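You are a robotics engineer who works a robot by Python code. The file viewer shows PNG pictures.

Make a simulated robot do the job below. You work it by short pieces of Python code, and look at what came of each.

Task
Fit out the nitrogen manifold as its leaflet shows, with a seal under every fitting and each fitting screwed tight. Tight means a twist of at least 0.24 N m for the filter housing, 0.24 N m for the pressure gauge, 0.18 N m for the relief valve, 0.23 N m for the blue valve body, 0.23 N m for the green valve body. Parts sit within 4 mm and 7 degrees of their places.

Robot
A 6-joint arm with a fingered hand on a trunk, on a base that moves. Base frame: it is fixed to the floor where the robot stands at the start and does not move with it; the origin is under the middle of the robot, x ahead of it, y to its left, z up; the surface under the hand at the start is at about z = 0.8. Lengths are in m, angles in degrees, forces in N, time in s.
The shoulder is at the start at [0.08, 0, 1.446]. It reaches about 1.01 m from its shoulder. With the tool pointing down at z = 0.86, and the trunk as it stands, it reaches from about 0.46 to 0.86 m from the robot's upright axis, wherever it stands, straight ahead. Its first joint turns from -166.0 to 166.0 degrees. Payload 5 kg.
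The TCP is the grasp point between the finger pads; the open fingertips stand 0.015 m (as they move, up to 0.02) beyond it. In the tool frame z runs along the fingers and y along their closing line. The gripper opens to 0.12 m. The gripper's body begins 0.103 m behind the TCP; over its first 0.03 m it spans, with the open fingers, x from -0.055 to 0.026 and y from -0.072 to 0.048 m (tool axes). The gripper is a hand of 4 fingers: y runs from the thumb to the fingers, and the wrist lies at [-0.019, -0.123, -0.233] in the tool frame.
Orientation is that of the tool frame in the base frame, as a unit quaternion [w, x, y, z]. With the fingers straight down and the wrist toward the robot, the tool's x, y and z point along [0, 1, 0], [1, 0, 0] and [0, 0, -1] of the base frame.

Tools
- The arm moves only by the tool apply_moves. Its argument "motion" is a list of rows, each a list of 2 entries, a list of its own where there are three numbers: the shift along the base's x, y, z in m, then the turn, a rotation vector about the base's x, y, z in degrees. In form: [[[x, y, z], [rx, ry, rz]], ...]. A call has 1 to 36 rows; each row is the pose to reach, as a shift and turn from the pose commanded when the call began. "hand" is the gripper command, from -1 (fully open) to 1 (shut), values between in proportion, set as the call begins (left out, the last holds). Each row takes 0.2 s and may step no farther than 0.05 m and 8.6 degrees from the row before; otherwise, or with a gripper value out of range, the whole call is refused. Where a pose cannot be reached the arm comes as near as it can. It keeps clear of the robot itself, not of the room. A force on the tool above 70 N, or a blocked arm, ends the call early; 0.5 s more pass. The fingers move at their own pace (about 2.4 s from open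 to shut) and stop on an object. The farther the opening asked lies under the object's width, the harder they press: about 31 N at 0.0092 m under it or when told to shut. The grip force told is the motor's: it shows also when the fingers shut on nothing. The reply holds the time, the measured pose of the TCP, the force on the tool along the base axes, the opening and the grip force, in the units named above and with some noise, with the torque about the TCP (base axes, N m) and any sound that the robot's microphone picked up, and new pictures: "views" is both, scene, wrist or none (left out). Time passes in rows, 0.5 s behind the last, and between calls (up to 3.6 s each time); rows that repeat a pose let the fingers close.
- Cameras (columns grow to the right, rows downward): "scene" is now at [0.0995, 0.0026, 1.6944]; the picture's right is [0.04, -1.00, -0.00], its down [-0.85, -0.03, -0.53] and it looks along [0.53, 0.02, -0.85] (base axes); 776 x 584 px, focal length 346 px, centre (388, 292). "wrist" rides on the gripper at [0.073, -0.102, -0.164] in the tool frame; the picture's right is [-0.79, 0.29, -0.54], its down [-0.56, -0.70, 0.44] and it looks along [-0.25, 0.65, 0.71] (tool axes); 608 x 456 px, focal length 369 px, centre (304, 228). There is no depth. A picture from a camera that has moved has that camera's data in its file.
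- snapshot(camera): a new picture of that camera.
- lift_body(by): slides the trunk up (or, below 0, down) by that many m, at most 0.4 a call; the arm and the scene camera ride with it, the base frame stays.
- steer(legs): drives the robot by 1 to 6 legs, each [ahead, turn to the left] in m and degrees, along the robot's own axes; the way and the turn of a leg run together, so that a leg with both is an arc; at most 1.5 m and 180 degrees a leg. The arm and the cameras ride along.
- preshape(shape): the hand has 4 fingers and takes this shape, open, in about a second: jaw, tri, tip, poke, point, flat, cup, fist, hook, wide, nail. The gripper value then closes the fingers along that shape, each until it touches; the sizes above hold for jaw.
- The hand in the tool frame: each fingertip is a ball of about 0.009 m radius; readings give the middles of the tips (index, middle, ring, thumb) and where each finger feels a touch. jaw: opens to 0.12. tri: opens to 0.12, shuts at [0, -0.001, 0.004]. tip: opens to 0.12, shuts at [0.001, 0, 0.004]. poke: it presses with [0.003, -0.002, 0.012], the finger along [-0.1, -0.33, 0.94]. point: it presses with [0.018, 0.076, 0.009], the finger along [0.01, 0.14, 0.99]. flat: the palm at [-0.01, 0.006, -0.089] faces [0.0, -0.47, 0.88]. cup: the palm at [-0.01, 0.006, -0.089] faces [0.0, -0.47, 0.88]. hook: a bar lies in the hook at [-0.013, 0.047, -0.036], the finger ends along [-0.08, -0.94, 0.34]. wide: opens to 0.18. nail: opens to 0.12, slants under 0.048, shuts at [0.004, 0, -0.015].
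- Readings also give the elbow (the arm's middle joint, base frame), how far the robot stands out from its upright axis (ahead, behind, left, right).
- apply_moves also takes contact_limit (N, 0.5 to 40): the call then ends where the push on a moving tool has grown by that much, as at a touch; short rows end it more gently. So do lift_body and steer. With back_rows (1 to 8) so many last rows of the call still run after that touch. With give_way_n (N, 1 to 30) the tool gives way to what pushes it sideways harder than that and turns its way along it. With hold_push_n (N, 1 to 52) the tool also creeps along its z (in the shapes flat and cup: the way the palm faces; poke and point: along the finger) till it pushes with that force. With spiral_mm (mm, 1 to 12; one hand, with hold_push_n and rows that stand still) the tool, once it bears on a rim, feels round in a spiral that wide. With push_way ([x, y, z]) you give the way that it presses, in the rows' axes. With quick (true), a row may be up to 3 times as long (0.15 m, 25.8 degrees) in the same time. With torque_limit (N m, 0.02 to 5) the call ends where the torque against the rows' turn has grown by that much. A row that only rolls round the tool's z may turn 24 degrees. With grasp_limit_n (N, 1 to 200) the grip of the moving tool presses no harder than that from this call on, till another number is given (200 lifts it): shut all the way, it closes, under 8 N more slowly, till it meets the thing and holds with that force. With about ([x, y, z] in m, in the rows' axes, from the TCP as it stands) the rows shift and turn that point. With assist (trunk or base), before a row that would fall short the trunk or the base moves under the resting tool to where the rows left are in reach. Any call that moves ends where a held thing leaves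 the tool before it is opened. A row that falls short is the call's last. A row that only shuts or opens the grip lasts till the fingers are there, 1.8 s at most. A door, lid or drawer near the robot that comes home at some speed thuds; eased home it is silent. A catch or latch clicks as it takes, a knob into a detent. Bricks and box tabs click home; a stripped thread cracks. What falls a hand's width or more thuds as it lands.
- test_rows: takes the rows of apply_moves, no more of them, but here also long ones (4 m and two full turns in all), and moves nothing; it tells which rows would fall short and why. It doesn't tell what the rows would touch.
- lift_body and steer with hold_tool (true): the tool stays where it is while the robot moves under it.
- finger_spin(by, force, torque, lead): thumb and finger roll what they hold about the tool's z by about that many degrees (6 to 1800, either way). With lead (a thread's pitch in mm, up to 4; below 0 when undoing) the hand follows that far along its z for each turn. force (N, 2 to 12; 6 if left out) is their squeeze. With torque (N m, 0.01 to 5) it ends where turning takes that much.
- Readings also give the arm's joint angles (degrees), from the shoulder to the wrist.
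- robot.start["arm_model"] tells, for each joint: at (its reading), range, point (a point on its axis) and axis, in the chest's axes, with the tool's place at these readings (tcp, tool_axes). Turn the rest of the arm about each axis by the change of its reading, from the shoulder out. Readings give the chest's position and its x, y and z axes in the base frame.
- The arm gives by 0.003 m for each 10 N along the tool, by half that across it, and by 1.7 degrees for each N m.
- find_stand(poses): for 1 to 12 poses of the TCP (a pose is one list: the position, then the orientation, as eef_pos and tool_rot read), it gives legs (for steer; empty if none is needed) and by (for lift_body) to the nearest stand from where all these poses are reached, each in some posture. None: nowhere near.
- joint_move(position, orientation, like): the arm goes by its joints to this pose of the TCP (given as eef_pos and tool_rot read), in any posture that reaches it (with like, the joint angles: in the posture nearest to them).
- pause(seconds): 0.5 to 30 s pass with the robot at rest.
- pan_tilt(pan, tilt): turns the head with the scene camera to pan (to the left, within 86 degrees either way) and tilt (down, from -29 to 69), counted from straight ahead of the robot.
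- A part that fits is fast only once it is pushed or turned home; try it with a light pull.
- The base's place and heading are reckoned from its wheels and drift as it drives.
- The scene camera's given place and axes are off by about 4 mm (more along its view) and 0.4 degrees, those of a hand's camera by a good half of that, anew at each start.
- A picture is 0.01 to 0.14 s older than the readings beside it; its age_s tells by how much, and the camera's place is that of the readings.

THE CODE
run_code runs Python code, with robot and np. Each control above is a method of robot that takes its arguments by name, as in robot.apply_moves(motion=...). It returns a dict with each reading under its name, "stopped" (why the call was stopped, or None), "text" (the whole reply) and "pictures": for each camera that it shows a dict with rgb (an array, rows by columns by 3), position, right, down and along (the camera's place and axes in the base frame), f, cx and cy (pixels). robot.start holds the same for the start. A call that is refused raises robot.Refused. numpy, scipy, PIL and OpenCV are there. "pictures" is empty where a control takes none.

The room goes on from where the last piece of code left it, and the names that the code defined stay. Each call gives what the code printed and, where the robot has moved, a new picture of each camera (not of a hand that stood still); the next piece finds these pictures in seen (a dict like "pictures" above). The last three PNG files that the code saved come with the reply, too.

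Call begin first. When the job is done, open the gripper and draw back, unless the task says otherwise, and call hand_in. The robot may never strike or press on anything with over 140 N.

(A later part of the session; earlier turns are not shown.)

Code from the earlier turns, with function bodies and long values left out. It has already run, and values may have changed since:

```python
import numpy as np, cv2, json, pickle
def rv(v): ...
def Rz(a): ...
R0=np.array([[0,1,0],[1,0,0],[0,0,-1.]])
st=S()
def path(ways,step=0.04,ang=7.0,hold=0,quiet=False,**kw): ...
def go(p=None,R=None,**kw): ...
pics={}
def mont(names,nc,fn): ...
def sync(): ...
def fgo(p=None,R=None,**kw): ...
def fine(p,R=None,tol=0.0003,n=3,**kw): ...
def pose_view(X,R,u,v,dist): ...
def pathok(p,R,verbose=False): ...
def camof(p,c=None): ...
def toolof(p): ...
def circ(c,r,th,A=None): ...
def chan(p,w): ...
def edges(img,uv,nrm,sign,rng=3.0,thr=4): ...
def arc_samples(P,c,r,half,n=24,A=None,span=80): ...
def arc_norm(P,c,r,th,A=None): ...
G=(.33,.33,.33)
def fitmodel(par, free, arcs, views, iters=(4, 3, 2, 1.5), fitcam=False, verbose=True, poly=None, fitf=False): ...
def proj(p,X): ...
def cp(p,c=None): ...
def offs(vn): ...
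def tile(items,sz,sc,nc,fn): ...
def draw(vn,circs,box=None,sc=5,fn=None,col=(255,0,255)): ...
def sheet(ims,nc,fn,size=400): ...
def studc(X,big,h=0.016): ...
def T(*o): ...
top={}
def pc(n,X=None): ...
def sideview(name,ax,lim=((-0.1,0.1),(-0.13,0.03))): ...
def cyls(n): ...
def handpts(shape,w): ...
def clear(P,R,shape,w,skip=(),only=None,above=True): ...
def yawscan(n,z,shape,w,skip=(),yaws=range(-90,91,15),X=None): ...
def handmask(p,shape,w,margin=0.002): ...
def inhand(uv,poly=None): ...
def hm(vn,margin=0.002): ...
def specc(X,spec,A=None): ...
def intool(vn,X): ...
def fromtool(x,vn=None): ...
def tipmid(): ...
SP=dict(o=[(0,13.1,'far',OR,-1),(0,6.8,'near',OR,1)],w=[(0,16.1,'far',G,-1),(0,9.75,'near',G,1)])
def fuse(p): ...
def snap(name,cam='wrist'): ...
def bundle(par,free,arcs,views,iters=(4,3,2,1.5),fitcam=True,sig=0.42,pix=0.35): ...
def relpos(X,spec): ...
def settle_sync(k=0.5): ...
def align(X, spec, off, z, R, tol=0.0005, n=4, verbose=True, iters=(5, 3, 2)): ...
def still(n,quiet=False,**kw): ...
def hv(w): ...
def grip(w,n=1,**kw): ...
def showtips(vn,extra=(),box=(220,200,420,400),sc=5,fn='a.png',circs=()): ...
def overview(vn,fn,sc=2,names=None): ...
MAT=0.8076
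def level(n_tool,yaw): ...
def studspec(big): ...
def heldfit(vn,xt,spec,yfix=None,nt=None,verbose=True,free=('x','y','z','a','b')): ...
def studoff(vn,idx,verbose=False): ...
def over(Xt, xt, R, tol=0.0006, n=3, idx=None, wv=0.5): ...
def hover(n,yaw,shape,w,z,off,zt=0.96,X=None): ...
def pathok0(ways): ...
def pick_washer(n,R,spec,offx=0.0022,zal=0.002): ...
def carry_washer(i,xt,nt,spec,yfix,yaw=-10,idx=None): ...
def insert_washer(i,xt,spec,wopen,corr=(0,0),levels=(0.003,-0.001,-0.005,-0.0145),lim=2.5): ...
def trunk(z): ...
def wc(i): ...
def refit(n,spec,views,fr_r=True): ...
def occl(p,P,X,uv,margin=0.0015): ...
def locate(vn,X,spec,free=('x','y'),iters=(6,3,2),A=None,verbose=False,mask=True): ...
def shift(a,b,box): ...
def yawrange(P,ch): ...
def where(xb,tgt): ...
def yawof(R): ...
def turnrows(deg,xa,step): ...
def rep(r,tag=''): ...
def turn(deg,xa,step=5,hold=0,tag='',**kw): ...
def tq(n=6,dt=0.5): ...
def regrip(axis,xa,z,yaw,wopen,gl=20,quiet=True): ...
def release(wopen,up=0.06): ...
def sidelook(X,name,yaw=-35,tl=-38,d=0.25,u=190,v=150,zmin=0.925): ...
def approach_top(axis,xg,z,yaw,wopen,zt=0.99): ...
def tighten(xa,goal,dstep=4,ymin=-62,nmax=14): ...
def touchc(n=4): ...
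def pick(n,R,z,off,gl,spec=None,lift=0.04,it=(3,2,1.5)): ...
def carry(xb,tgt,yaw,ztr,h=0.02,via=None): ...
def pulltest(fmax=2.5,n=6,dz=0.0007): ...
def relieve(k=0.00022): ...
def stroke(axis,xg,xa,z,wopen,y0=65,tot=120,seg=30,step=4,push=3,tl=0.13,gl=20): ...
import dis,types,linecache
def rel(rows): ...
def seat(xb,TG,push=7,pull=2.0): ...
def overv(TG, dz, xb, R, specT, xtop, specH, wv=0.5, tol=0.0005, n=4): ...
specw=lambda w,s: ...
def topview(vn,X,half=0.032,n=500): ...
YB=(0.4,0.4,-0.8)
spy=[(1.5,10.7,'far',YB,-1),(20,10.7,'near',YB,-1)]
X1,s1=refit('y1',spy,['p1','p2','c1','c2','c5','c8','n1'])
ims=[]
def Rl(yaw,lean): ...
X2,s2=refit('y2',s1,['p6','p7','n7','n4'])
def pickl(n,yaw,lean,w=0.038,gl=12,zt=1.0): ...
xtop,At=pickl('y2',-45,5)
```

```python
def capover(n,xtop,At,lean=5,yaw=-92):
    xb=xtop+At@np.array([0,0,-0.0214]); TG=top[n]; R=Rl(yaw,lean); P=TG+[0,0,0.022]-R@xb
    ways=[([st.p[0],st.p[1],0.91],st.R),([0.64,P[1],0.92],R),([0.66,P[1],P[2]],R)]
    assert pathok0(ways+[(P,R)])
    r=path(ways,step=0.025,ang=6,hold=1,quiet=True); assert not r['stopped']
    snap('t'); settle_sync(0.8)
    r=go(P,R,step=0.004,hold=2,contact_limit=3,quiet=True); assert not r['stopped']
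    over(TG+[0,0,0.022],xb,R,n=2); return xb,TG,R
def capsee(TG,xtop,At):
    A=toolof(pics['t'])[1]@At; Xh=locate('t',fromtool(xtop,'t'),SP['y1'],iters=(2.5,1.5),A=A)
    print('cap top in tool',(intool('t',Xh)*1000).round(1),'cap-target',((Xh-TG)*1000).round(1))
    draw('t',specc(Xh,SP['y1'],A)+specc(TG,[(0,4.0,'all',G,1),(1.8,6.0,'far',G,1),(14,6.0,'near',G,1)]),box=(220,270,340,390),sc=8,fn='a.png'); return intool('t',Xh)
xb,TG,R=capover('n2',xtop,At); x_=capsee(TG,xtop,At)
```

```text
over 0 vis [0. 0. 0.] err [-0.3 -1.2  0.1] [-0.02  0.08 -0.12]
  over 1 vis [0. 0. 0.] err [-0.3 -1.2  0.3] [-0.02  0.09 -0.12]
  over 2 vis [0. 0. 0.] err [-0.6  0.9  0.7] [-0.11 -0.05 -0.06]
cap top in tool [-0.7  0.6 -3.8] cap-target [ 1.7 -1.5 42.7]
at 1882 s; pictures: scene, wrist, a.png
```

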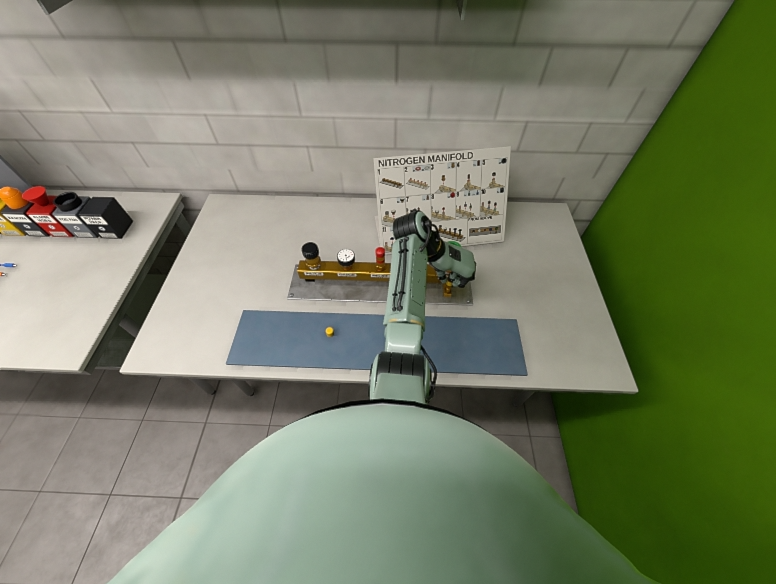

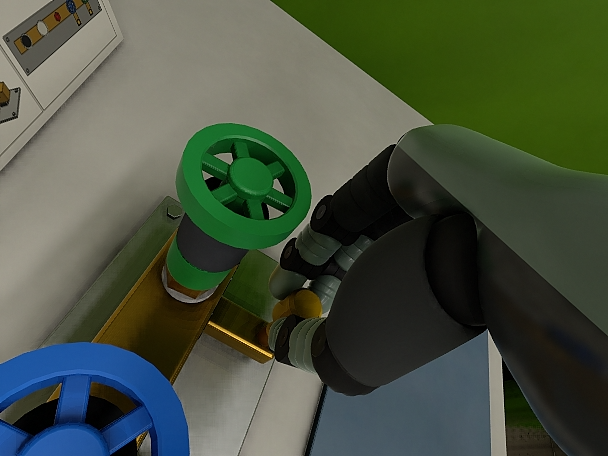

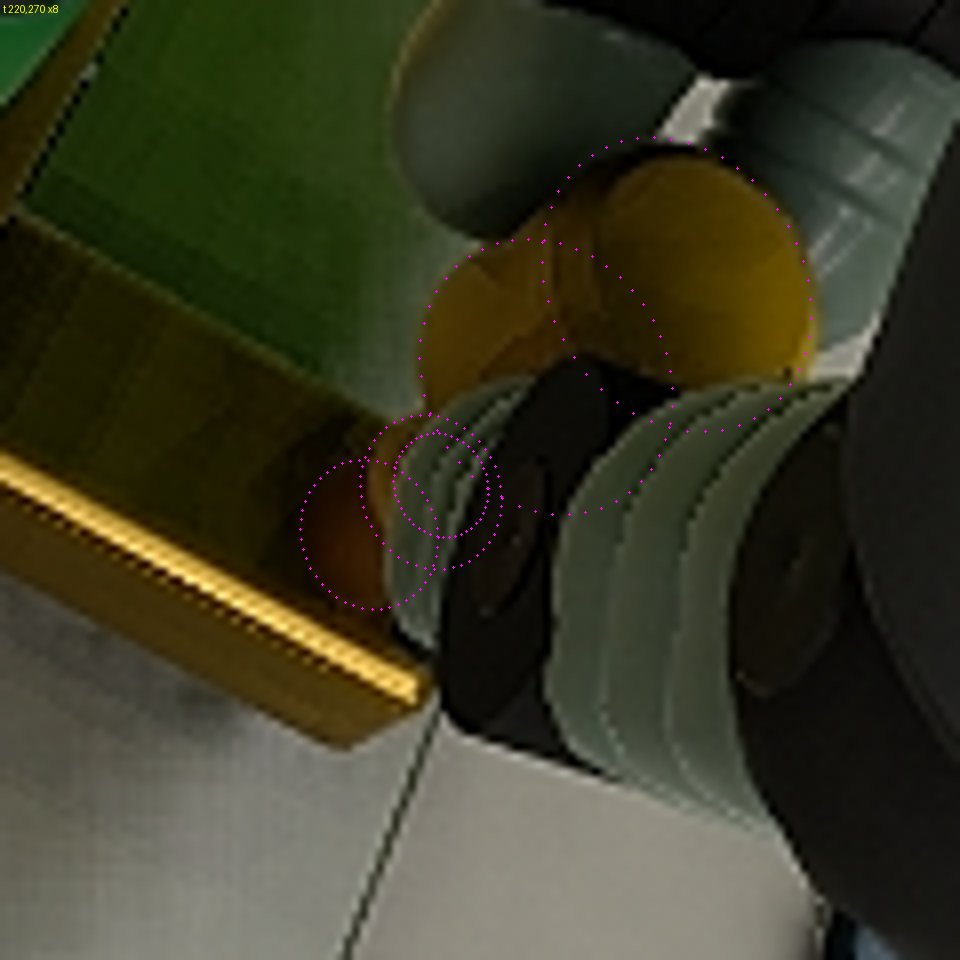

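```python
c=touchc(6)
xtop2=np.array([-0.0012,0.0001,xtop[2]]); xb=xtop2+At@np.array([0,0,-0.0214])
r=go(st.p+[0,0,-0.018],step=0.004,hold=2,contact_limit=3,quiet=True); assert not r['stopped']
e=over(TG+[0,0,0.003],xb,R,n=4); x_=capsee(TG,xtop,At)
r=go(st.p+[0,0,-0.021],step=0.001,contact_limit=4,hold=1,quiet=True); rep(r,'down'); where(xb,TG); x_=capsee(TG,xtop,At)
```

```text
touch centre [-1.5 -0.2] r 9.9 z [3.8 4.6 3.2] F [-0.11, 0.26, -0.46]
  over 0 vis [0. 0. 0.] err [-1.   1.3 -0.7] [-0.09  0.   -0.03]
  over 1 vis [0. 0. 0.] err [ 0.9  0.3 -0.8] [-0.15 -0.01  0.03]
  over 2 vis [0. 0. 0.] err [-1.5  1.1  1.3] [-0.14 -0.03 -0.18]
  over 3 vis [0. 0. 0.] err [ 1.  -1.8 -1. ] [-0.13 -0.12 -0.02]
  over 4 vis [0. 0. 0.] err [ 0.1  1.1 -0. ] [-0.09 -0.09 -0.02]
cap top in tool [-0.9  0.4 -3.8] cap-target [ 0.3 -1.5 24.4]
t=1895.0 p [ 0.6915 -0.1807  0.8568] dR [  4.1  -3.9 -92. ] F [0.3, 0.8, 1.6] T [0.0, 0.0, 0.03] open 0.0097 ff 11.8 stop: stopped in row 22: the force on the tool changed by as much as was asked; the commanded pose now lies on the row's line, as far along as the tool got
   | touch: [[0.0067, 0.0052, 0.004], [-0.0074, 0.0078, 0.0054], -, [0.0016, -0.0099, 0.0022]]
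   | joints allow a turn about the tool's z of: [40.0, -170.0]
   | stopped in row 22: the force on the tool changed by as much as was asked; the commanded pose now lies on the row's line, as far along as the tool got
down t1895.0 p [ 691.5 -180.7  856.8] yaw -92.1 tilt [5. 0.] F [0.3, 0.8, 1.6] T [0.0, 0.0, 0.03] op 0.0097 ff 11.8 stopped in row 22: the force on the tool changed by as much as was asked; the commanded pose now lies on the row's line, as far along as the tool got
bottom-stud top mm [ -0.6  -0.6 -16. ] yaw -91.9
cap top in tool [-2.3 -0.2 -3.9] cap-target [-1.6 -0.3  5.3]
at 1895 s; pictures: scene, wrist, a.png
```

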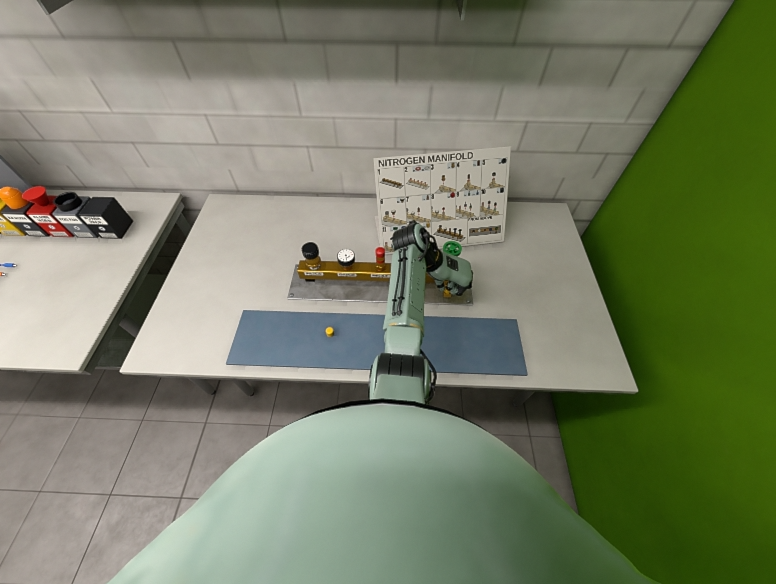

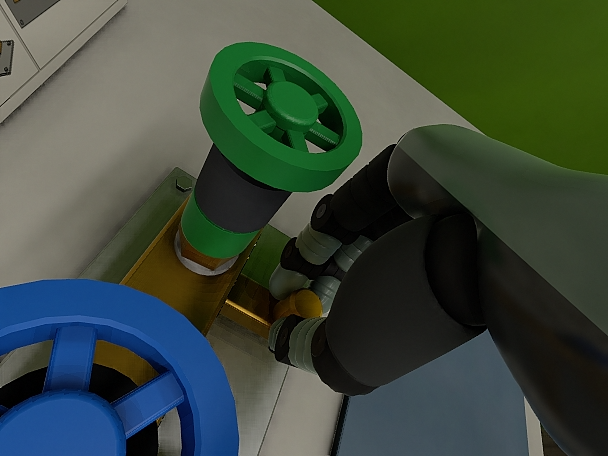

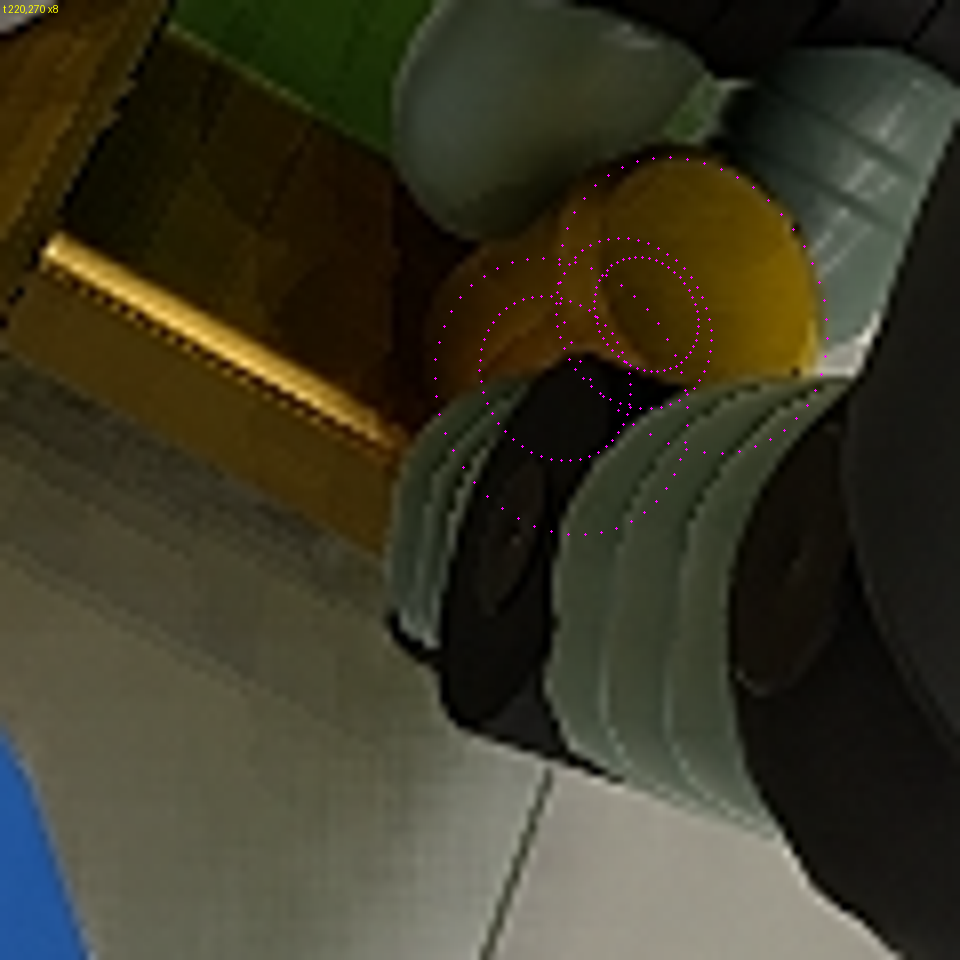

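```python
r=still(10,quiet=True,hold_push_n=6,push_way=[0,0,-1]); rep(r,'push'); where(xb,TG); print(r.get('touch')); x_=capsee(TG,xtop,At)
```

```text
push t1897.1 p [ 692.5 -181.   856. ] yaw -91.8 tilt [ 5.  -0.2] F [-1.73, 0.43, 5.11] T [-0.04, 0.06, -0.01] op 0.0098 ff 11.8
bottom-stud top mm [ -0.7  -0.9 -15.9] yaw -91.9
[[0.0069, 0.0049, 0.0039], [-0.0071, 0.0081, 0.0078], None, [0.0007, -0.01, 0.0037]]
cap top in tool [-2.5 -0.  -3.9] cap-target [-1.9 -0.7  5.5]
at 1897 s; pictures: scene, wrist, a.png
```

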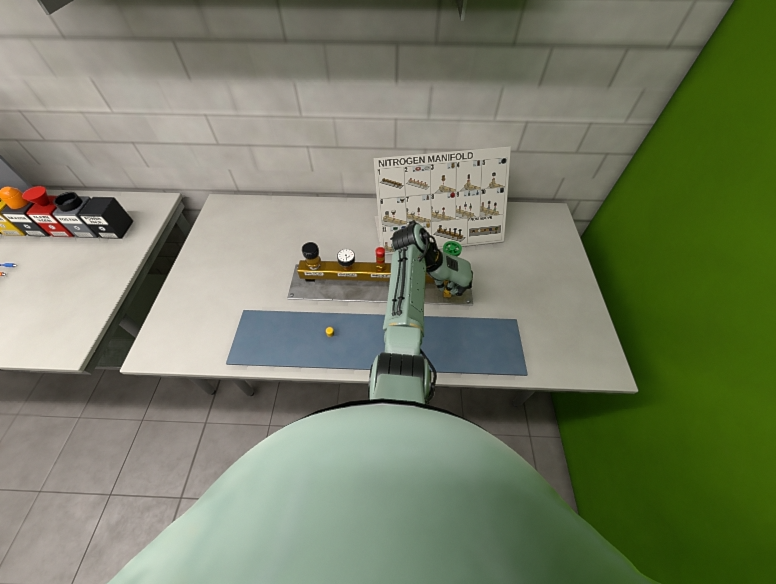

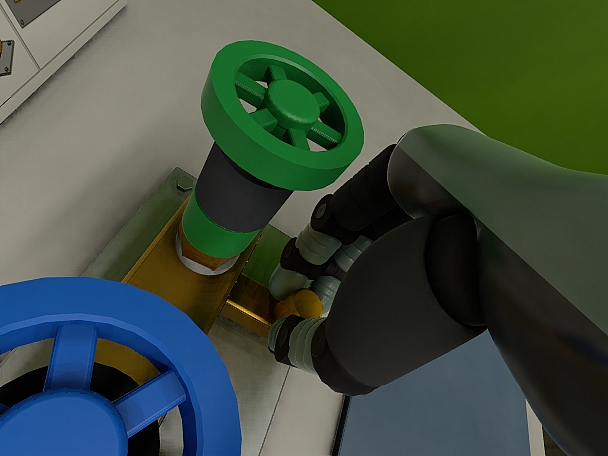

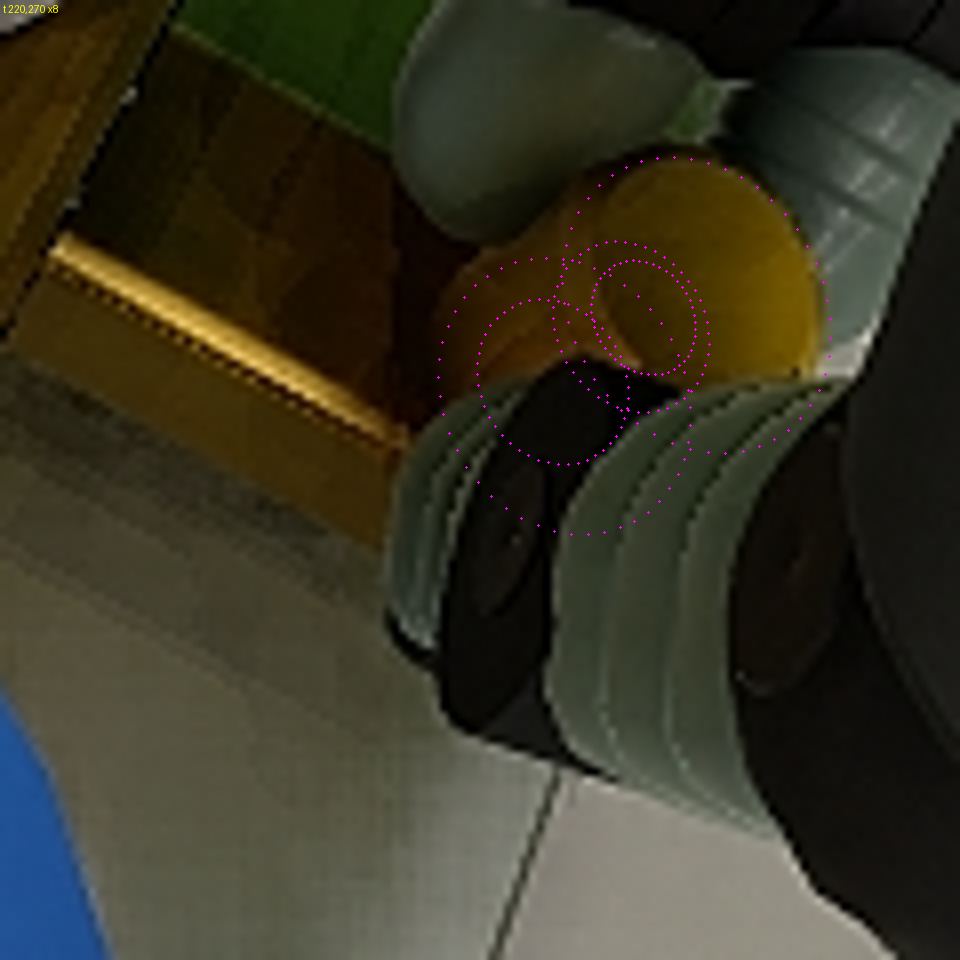

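```python
for l in st.log[-8:]: print(l.get('time'), [x for x in l['text'].split('\n') if 'heard' in x], l.get('mean force'))
r=still(2,quiet=True,hand=1.0,grasp_limit_n=16); rep(r,'grip')
r=still(12,quiet=True,hold_push_n=9,push_way=[0,0,-1]); rep(r,'push'); where(xb,TG); print(r.get('touch')); x_=capsee(TG,xtop,At)
```

```text
None [] [-0.11, 0.26, -0.46]
None [] [0.65, -0.04, -0.26]
None [] [-0.1, -0.13, -0.09]
None [] [-0.1, -0.15, -0.2]
None [] [-0.24, -0.09, 0.05]
None [] [-0.15, 0.12, -0.25]
None [] None
None [] [-1.73, 0.43, 5.11]
grip t1897.8 p [ 692.9 -181.1  855.8] yaw -91.7 tilt [ 5.  -0.1] F [-1.27, 0.31, 5.41] T [-0.05, 0.05, 0.03] op 0.0105 ff 15.8
push t1900.4 p [ 693.6 -181.   856.7] yaw -91.8 tilt [ 5.  -0.3] F [-2.38, 0.73, 8.52] T [-0.05, 0.05, 0.02] op 0.0105 ff 16.2 heard: snap
bottom-stud top mm [  0.5  -1.3 -16.6] yaw -91.9
[[0.0068, 0.0037, 0.0044], [-0.0074, 0.0086, 0.0087], None, [0.001, -0.01, 0.0026]]
cap top in tool [-3.   0.2 -4. ] cap-target [-1.4 -1.3  4.7]
at 1900 s; pictures: scene, wrist, a.png
```

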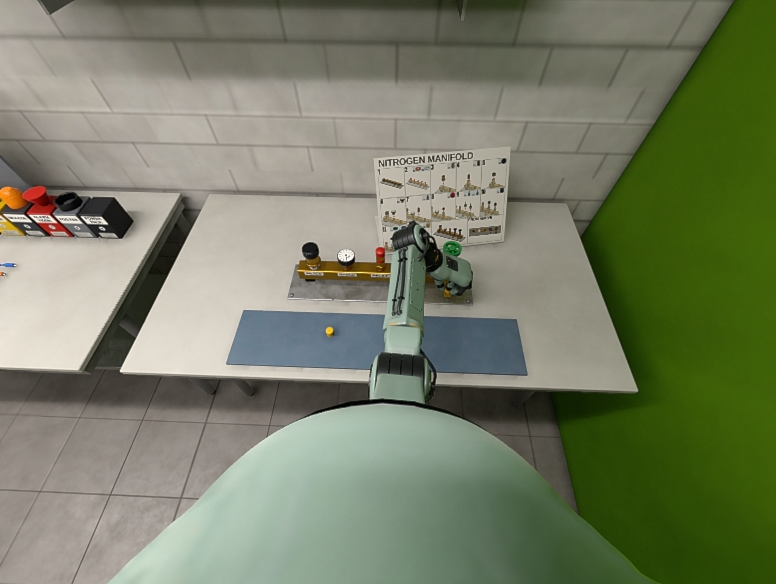

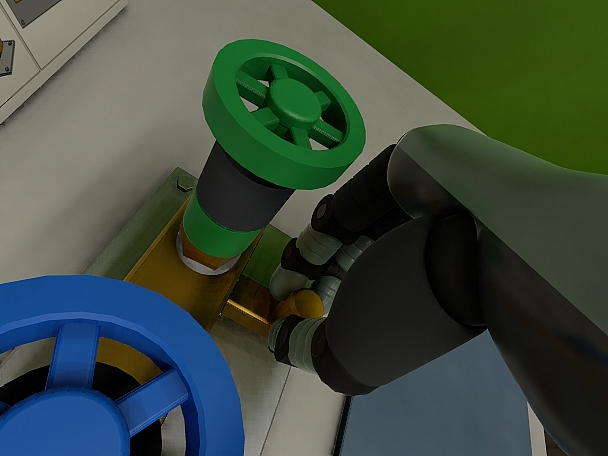

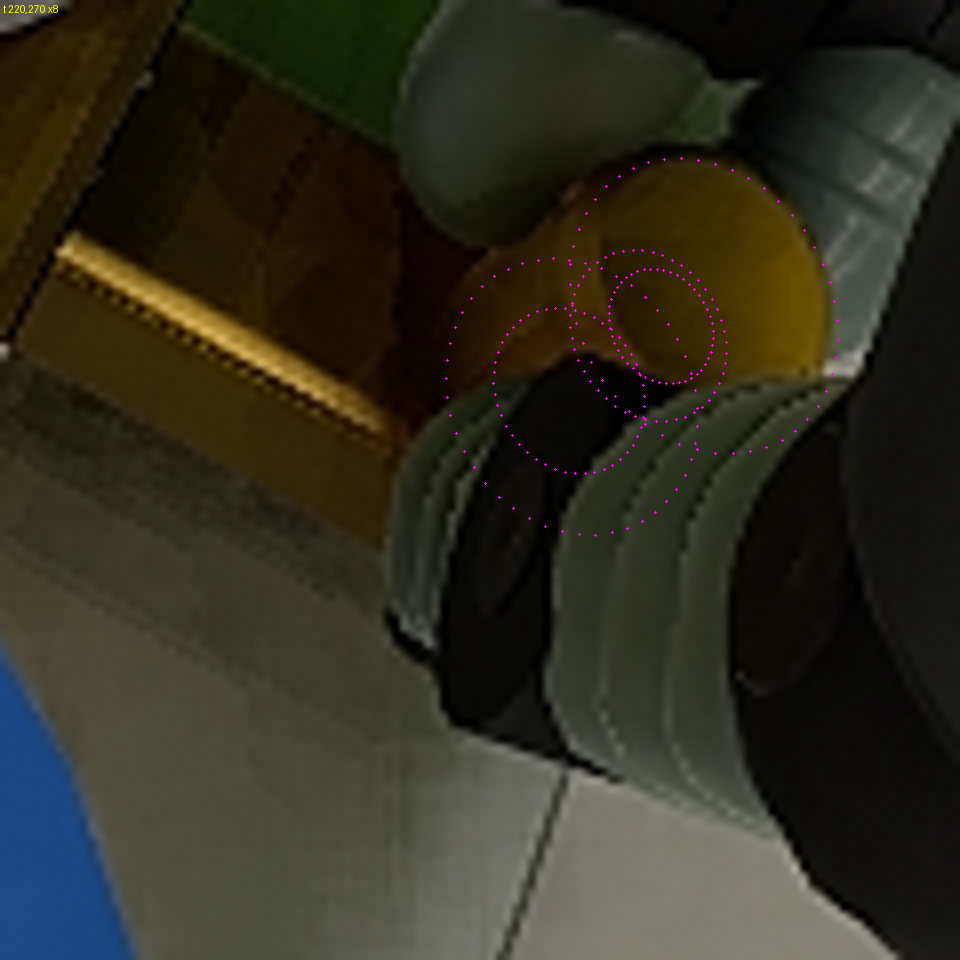

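```python
def capfinish(TG,xb):
    ok=pulltest(1.8,n=16); print('holds',ok); e=where(xb,TG)
    r=still(12,quiet=True,hold_push_n=6,push_way=[0,0,-1]); rep(r,'push'); where(xb,TG)
    if not ok: return False
    still(3,quiet=True,hand=hv(0.038)); snap('t'); settle_sync(1.0)
    r=go(st.p+[-0.002,0,0.035],step=0.005,hold=2,contact_limit=4,quiet=True); assert not r['stopped']
    snap('t'); draw('t',specc(TG+[0,0,0.006],SP['y1']),box=(200,280,320,400),sc=7,fn='a.png')
    go(st.p+[-0.06,0,0.02],step=0.015,quiet=True); return True
ok=capfinish(TG,xb); top['y2']=TG+[0,0,0.006]
```

```text
pull t1901.3 p [ 693.4 -180.7  856.8] yaw -91.8 tilt [ 5.  -0.3] F [-2.49, 0.87, 7.22] T [-0.06, 0.07, -0.01] op 0.0108 ff 16.5
pull t1902.2 p [ 693.4 -180.7  856.8] yaw -91.8 tilt [ 5.  -0.3] F [-2.36, 1.27, 7.23] T [-0.04, 0.11, -0.05] op 0.0108 ff 16.1
pull t1903.1 p [ 693.3 -180.7  856.9] yaw -91.8 tilt [ 5.  -0.2] F [-1.98, 2.03, 5.76] T [-0.04, 0.08, -0.04] op 0.0108 ff 16.3
pull t1904.0 p [ 693.3 -180.8  856.9] yaw -91.8 tilt [ 5.  -0.2] F [-2.02, 2.38, 5.45] T [-0.07, 0.08, -0.03] op 0.0108 ff 16.0
pull t1904.9 p [ 693.1 -179.5  855.3] yaw -92.0 tilt [ 4.9 -0.2] F [-1.47, 0.61, 2.85] T [-0.05, 0.06, -0.06] op 0.0108 ff 16.2
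pull t1905.8 p [ 693.1 -179.5  855.3] yaw -92.0 tilt [ 4.9 -0.2] F [-1.49, 0.84, 2.7] T [-0.03, 0.06, -0.03] op 0.0108 ff 16.0
pull t1906.7 p [ 693.1 -179.5  855.3] yaw -92.0 tilt [ 4.9 -0.2] F [-1.27, 0.94, 2.76] T [-0.07, 0.06, -0.07] op 0.0108 ff 15.9
pull t1907.6 p [ 693.1 -179.4  855.5] yaw -92.0 tilt [ 4.8 -0.2] F [-2.47, 0.44, 0.95] T [-0.12, 0.07, -0.03] op 0.011 ff 16.5
pull t1908.5 p [ 693.2 -179.3  855.6] yaw -92.0 tilt [ 4.8 -0.2] F [-2.97, 0.28, -1.26] T [-0.05, 0.04, -0.08] op 0.0109 ff 15.7
pull t1909.4 p [ 693.2 -179.3  855.6] yaw -92.0 tilt [ 4.8 -0.2] F [-2.69, 0.45, -1.45] T [-0.07, 0.08, -0.02] op 0.0109 ff 16.2
pull t1910.3 p [ 692.2 -179.6  856.6] yaw -91.8 tilt [ 4.8 -0.2] F [-0.67, -0.18, -3.45] T [-0.07, 0.08, -0.06] op 0.0103 ff 15.5
holds True
bottom-stud top mm [ -0.8   0.6 -15.3] yaw -92.1
push t1912.9 p [ 692.8 -180.6  855.7] yaw -92.0 tilt [ 5.1 -0.3] F [-3.96, 1.02, 5.48] T [-0.08, 0.08, -0.02] op 0.0106 ff 16.1
bottom-stud top mm [ -0.7  -0.2 -17.4] yaw -92.0
at 1919 s; pictures: scene, wrist, a.png
```

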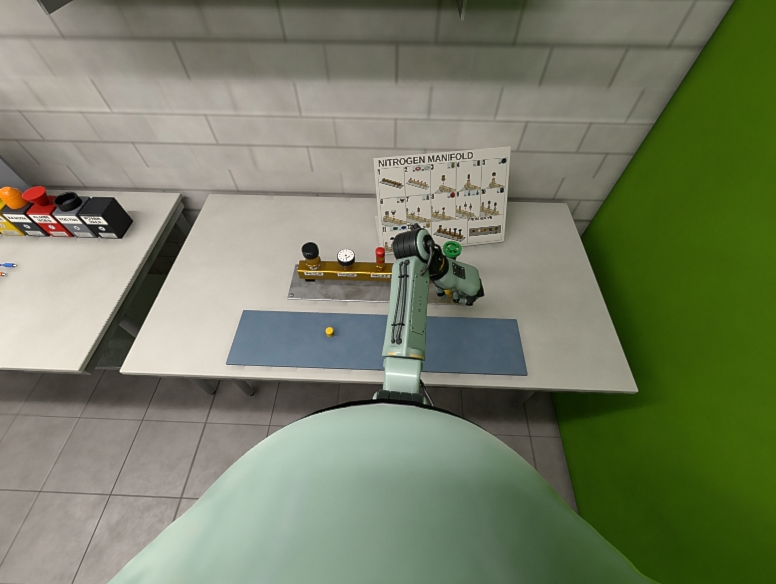

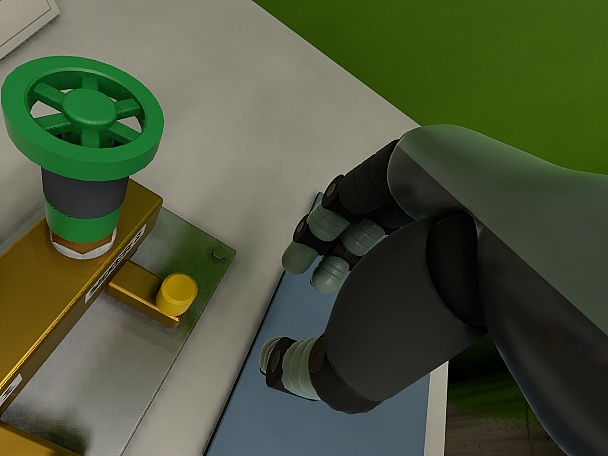

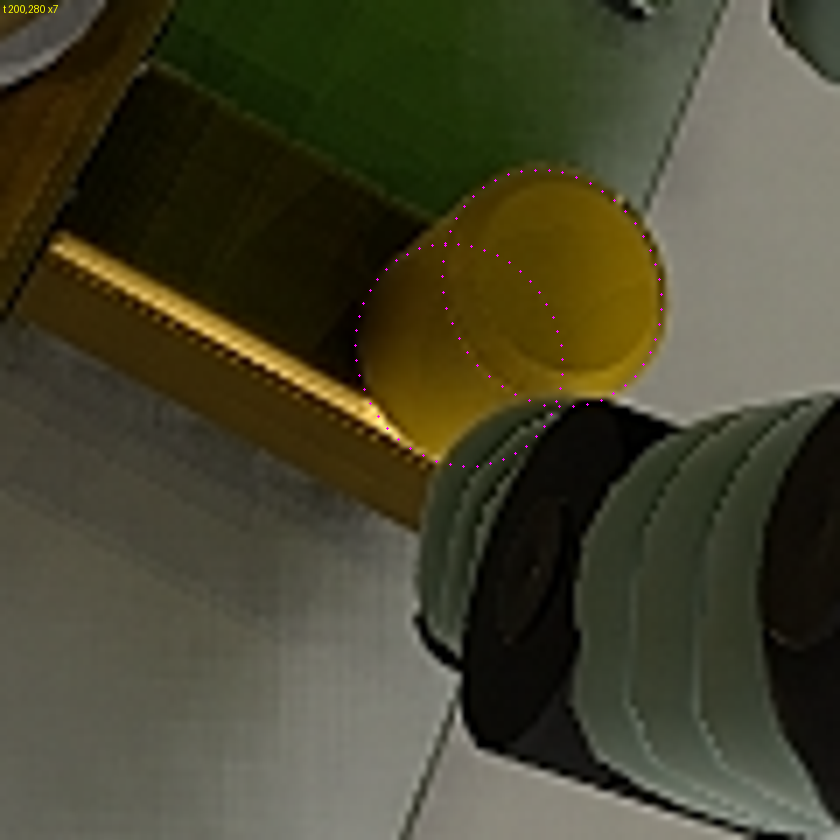

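```python
r=go([0.60,-0.12,0.94],Rl(-60,5),quiet=True); assert not r['stopped']
xtop,At=pickl('y1',-20,5,zt=0.93)
```

```text
align 0 seen-model [-0.2 -0.8  0. ] err [-3.3 -0.1  2.4] [ 0.14 -0.15  0.06]
  align 1 seen-model [-0.4 -0.3  0. ] err [ 1.7 -0.2  0.6] [ 0.18 -0.07  0.01]
  align 2 seen-model [0.  0.4 0. ] err [ 0.4 -0.4  0.6] [ 0.1  -0.07  0.05]
  align 0 seen-model [-0.6 -0.2  0. ] err [ 1.1 -0.5 -2.1] [ 0.21 -0.04  0.  ]
  align 1 seen-model [ 0.1 -0.2  0. ] err [0.3 0.3 0.8] [ 0.16 -0.12  0.06]
grip t1931.3 p [568.8 156.3 824.2] yaw -20.0 tilt [1.6 4.6] F [0.17, 0.12, 0.39] T [0.01, -0.01, 0.0] op 0.0095 ff 9.4
lift t1932.9 p [569.1 155.8 862.8] yaw -20.0 tilt [1.6 4.6] F [-0.08, 0.62, 0.0] T [0.0, 0.02, -0.01] op 0.0101 ff 11.7
g0 top in tool [ 1.1 -1.  -4.7]
g top in tool [ 0.8  0.1 -4.7]
t top in tool [ 0.4  0.4 -4.7]
touch centre [-0.4  0.8] r 9.9 z [3.9 3.8 3.2] F [0.04, 0.01, 0.32]
at 1935 s; pictures: scene, wrist, b.png
```

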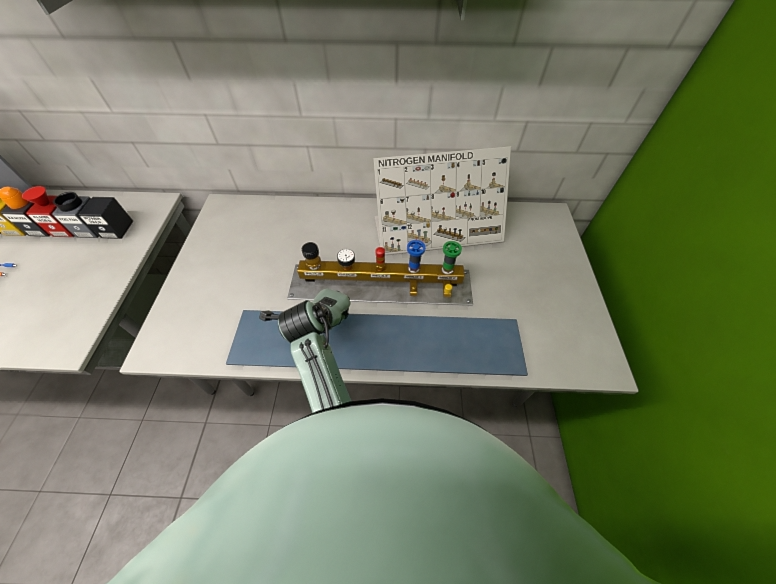

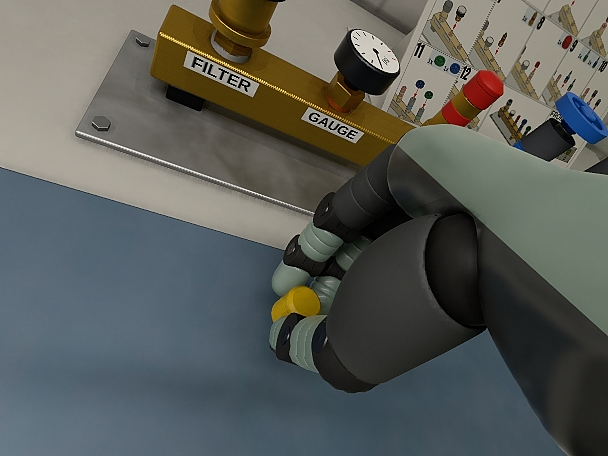

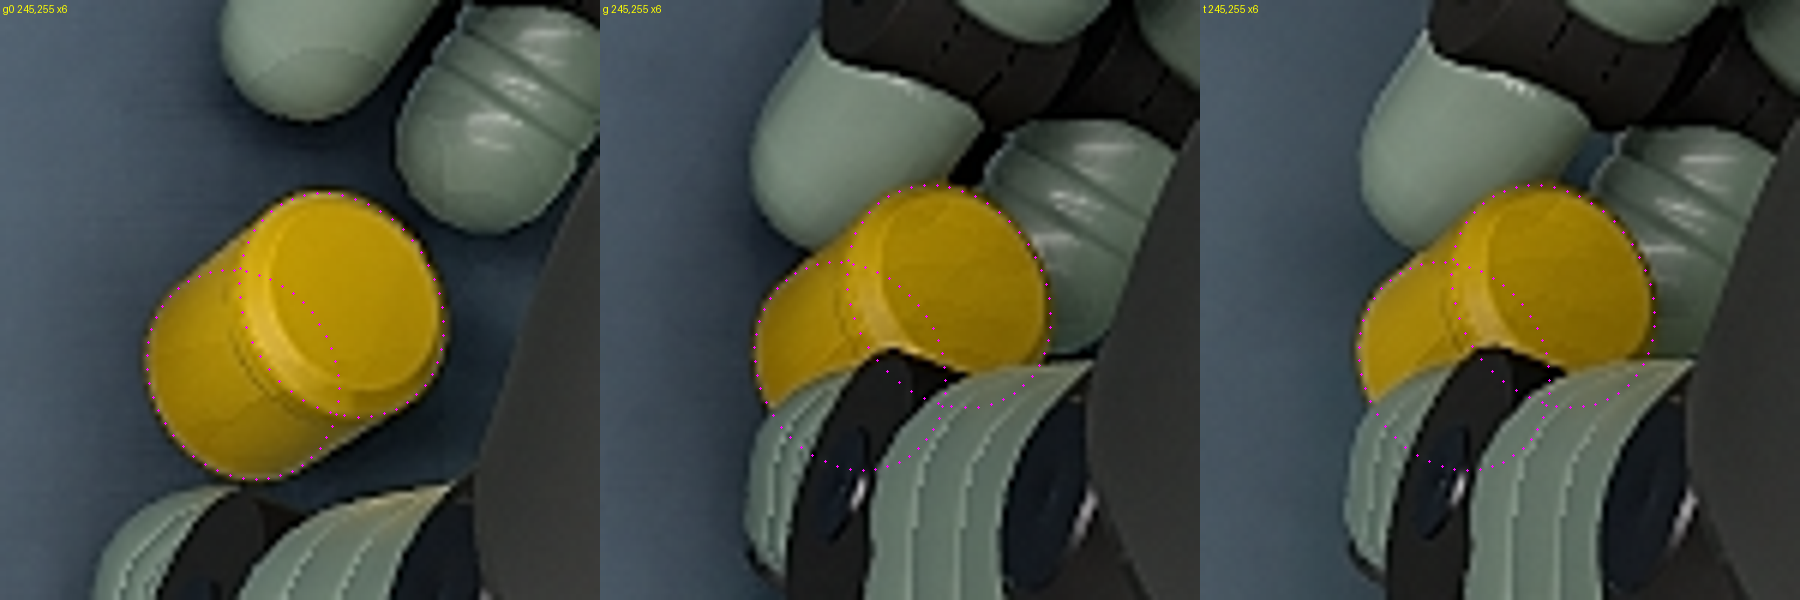

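```python
xb,TG,R=capover('n1',xtop,At); x_=capsee(TG,xtop,At); c=touchc(5)
xtop2=np.array([(xtop[0]+x_[0]+c[0]+0.0007)/3,(xtop[1]+x_[1]+c[1])/3,xtop[2]]); print(xtop2); xb=xtop2+At@np.array([0,0,-0.0214])
r=go(st.p+[0,0,-0.018],step=0.004,hold=2,contact_limit=3,quiet=True); assert not r['stopped']
e=over(TG+[0,0,0.003],xb,R,tol=0.0008,n=4)
r=go(st.p+[0,0,-0.022],step=0.001,contact_limit=4,hold=1,quiet=True); rep(r,'down'); where(xb,TG); x_=capsee(TG,xtop,At)
```

```text
over 0 vis [0. 0. 0.] err [-1.1 -0.4 -0.5] [ 0.04 -0.12 -0.2 ]
  over 1 vis [0. 0. 0.] err [ 0.2  0.8 -0.3] [ 0.06 -0.1  -0.18]
  over 2 vis [0. 0. 0.] err [ 0.2  0.8 -0.3] [ 0.06 -0.11 -0.18]
cap top in tool [ 0.7  0.2 -4.7] cap-target [ 0.1 -0.6 43.7]
touch centre [-1.3 -0.2] r 10.1 z [3.9 4.3 3.1] F [0.13, 0.21, 0.23]
[ 0.0002  0.0001 -0.0047]
  over 0 vis [0. 0. 0.] err [-0.4 -0.4 -1.4] [-0.03 -0.07 -0.26]
  over 1 vis [0. 0. 0.] err [ 2.  -0.4  0.2] [ 0.01 -0.07 -0.16]
  over 2 vis [0. 0. 0.] err [-0.9  0.4  0.7] [-0.03  0.01 -0.1 ]
  over 3 vis [0. 0. 0.] err [-0.6  0.6 -0.3] [ 0.05  0.   -0.17]
  over 4 vis [0. 0. 0.] err [ 0.4  0.1 -0.8] [ 0.08  0.01 -0.16]
t=1954.7 p [ 0.6976 -0.0808  0.8552] dR [  3.8  -4.  -91.7] F [0.6, -0.6, 1.7] T [0.0, -0.01, -0.01] open 0.0104 ff 12.4 stop: stopped in row 22: the force on the tool changed by as much as was asked; the commanded pose now lies on the row's line, as far along as the tool got
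   | touch: [[0.0072, 0.0063, 0.003], [-0.0074, 0.0079, 0.0051], -, [-0.0002, -0.0108, 0.0035]]
   | joints allow a turn about the tool's z of: [40.0, -190.0]
   | stopped in row 22: the force on the tool changed by as much as was asked; the commanded pose now lies on the row's line, as far along as the tool got
down t1954.7 p [697.6 -80.8 855.2] yaw -91.7 tilt [ 4.9 -0.2] F [0.6, -0.6, 1.7] T [0.0, -0.01, -0.01] op 0.0104 ff 12.4 stopped in row 22: the force on the tool changed by as much as was asked; the commanded pose now lies on the row's line, as far along as the tool got
bottom-stud top mm [  0.6  -0.3 -16.5] yaw -91.8
cap top in tool [-0.6 -0.4 -4.8] cap-target [-0.2  0.3  4.9]
at 1955 s; pictures: scene, wrist, a.png
```

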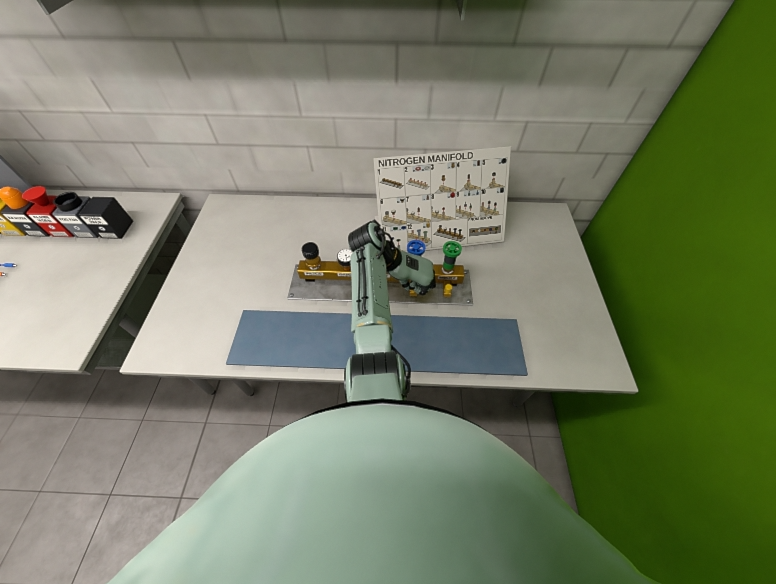

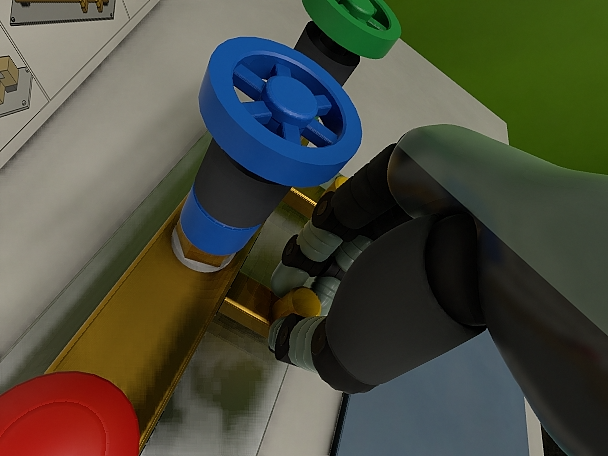

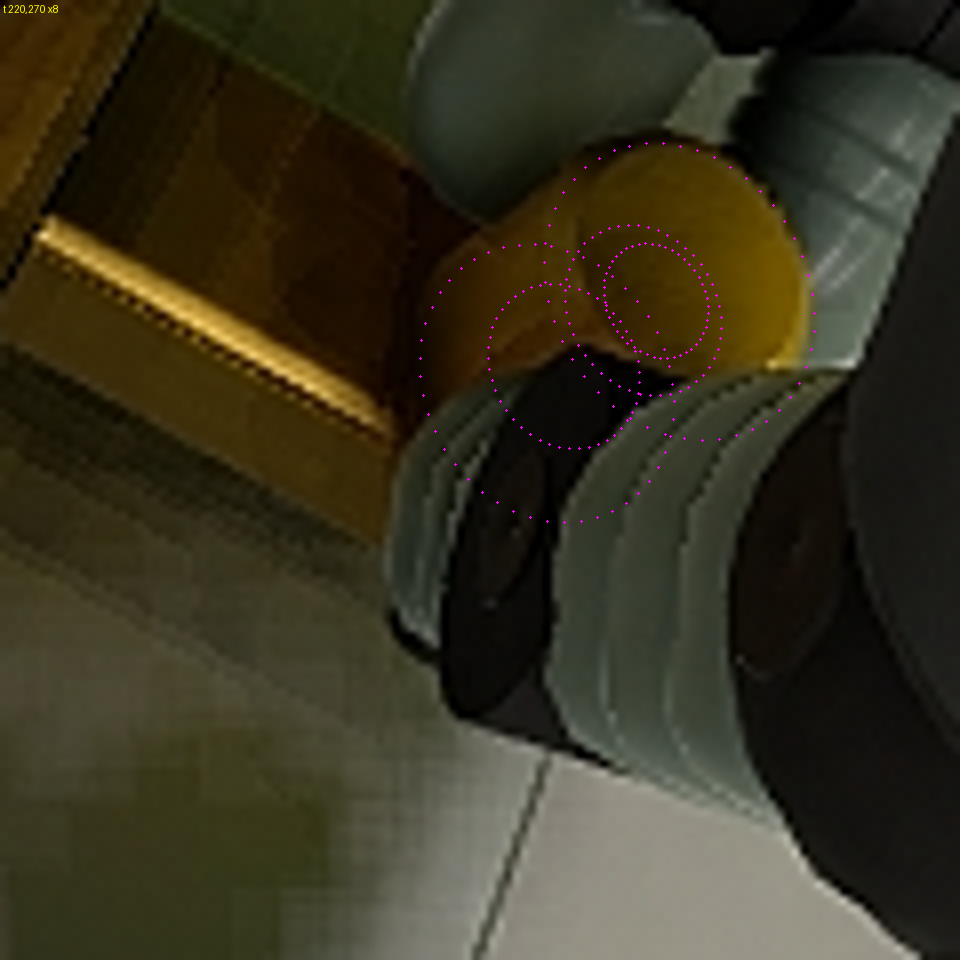

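```python
r=still(2,quiet=True,hand=1.0,grasp_limit_n=16); rep(r,'grip'); h0='snap' in r['text']
r=still(14,quiet=True,hold_push_n=9,push_way=[0,0,-1]); rep(r,'push'); where(xb,TG)
if h0 or 'snap' in r['text']:
    ok=capfinish(TG,xb); top['y1']=TG+[0,0,0.006]; print(ok)
```

```text
grip t1955.1 p [697.7 -80.7 855.2] yaw -91.7 tilt [ 4.9 -0.2] F [-0.39, 0.56, 1.23] T [-0.02, 0.04, -0.01] op 0.0108 ff 15.7
push t1958.1 p [696.1 -80.9 856. ] yaw -91.7 tilt [ 5.  -0.3] F [-1.55, 0.52, 8.15] T [-0.03, 0.04, 0.0] op 0.0109 ff 15.7 heard: snap
bottom-stud top mm [  0.    0.3 -16.7] yaw -91.9
pull t1959.0 p [696. -81. 856.] yaw -91.8 tilt [ 5.  -0.3] F [-1.82, 0.3, 7.9] T [-0.02, 0.02, -0.05] op 0.0107 ff 15.8
pull t1959.9 p [695.6 -80.6 855.4] yaw -91.7 tilt [ 5.2 -0.1] F [-0.47, 0.43, 6.0] T [-0.03, 0.02, -0.02] op 0.0106 ff 16.4
pull t1960.8 p [695.6 -80.6 855.4] yaw -91.7 tilt [ 5.2 -0.1] F [-0.24, 0.53, 6.55] T [0.02, 0.04, -0.04] op 0.0106 ff 15.5
pull t1961.7 p [695.7 -80.6 855.5] yaw -92.0 tilt [ 5.  -0.3] F [-0.98, 0.71, 5.77] T [0.0, 0.03, -0.03] op 0.0106 ff 16.1
pull t1962.6 p [695.7 -80.6 855.6] yaw -92.0 tilt [ 4.9 -0.2] F [-0.87, 0.21, 4.08] T [0.01, 0.07, -0.03] op 0.0106 ff 16.0
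pull t1963.5 p [695.7 -80.6 855.6] yaw -92.0 tilt [ 4.9 -0.2] F [-0.77, 0.39, 4.14] T [-0.03, 0.06, -0.01] op 0.0106 ff 16.2
pull t1964.4 p [695.6 -80.6 855.7] yaw -91.8 tilt [ 5.  -0.2] F [-0.04, 0.22, 2.62] T [-0.01, 0.05, -0.07] op 0.0101 ff 15.9
pull t1965.3 p [695.8 -80.6 855.8] yaw -91.8 tilt [ 4.9 -0.2] F [0.42, 1.32, 0.98] T [-0.03, 0.02, 0.0] op 0.0102 ff 16.0
pull t1966.2 p [695.9 -80.8 856. ] yaw -91.7 tilt [ 4.9 -0.2] F [0.39, 2.22, -1.08] T [-0.01, 0.07, -0.02] op 0.0101 ff 16.1
pull t1967.1 p [695.9 -80.8 856. ] yaw -91.7 tilt [ 4.9 -0.2] F [0.41, 2.3, -1.48] T [0.0, 0.03, 0.04] op 0.0101 ff 15.8
pull t1968.2 p [695.8 -80.9 856.2] yaw -91.7 tilt [ 4.9 -0.2] F [1.67, 2.55, -2.97] T [-0.02, 0.0, 0.05] op 0.0097 ff 16.1
holds True
bottom-stud top mm [ -0.3  -0.4 -15.3] yaw -91.7
push t1970.8 p [695.3 -81.  854.7] yaw -91.8 tilt [ 5.1 -0.2] F [-0.02, 3.28, 5.57] T [0.02, 0.02, 0.02] op 0.0098 ff 15.7
bottom-stud top mm [ -0.8   0.2 -16.2] yaw -91.9
True
at 1977 s; pictures: scene, wrist, a.png
```

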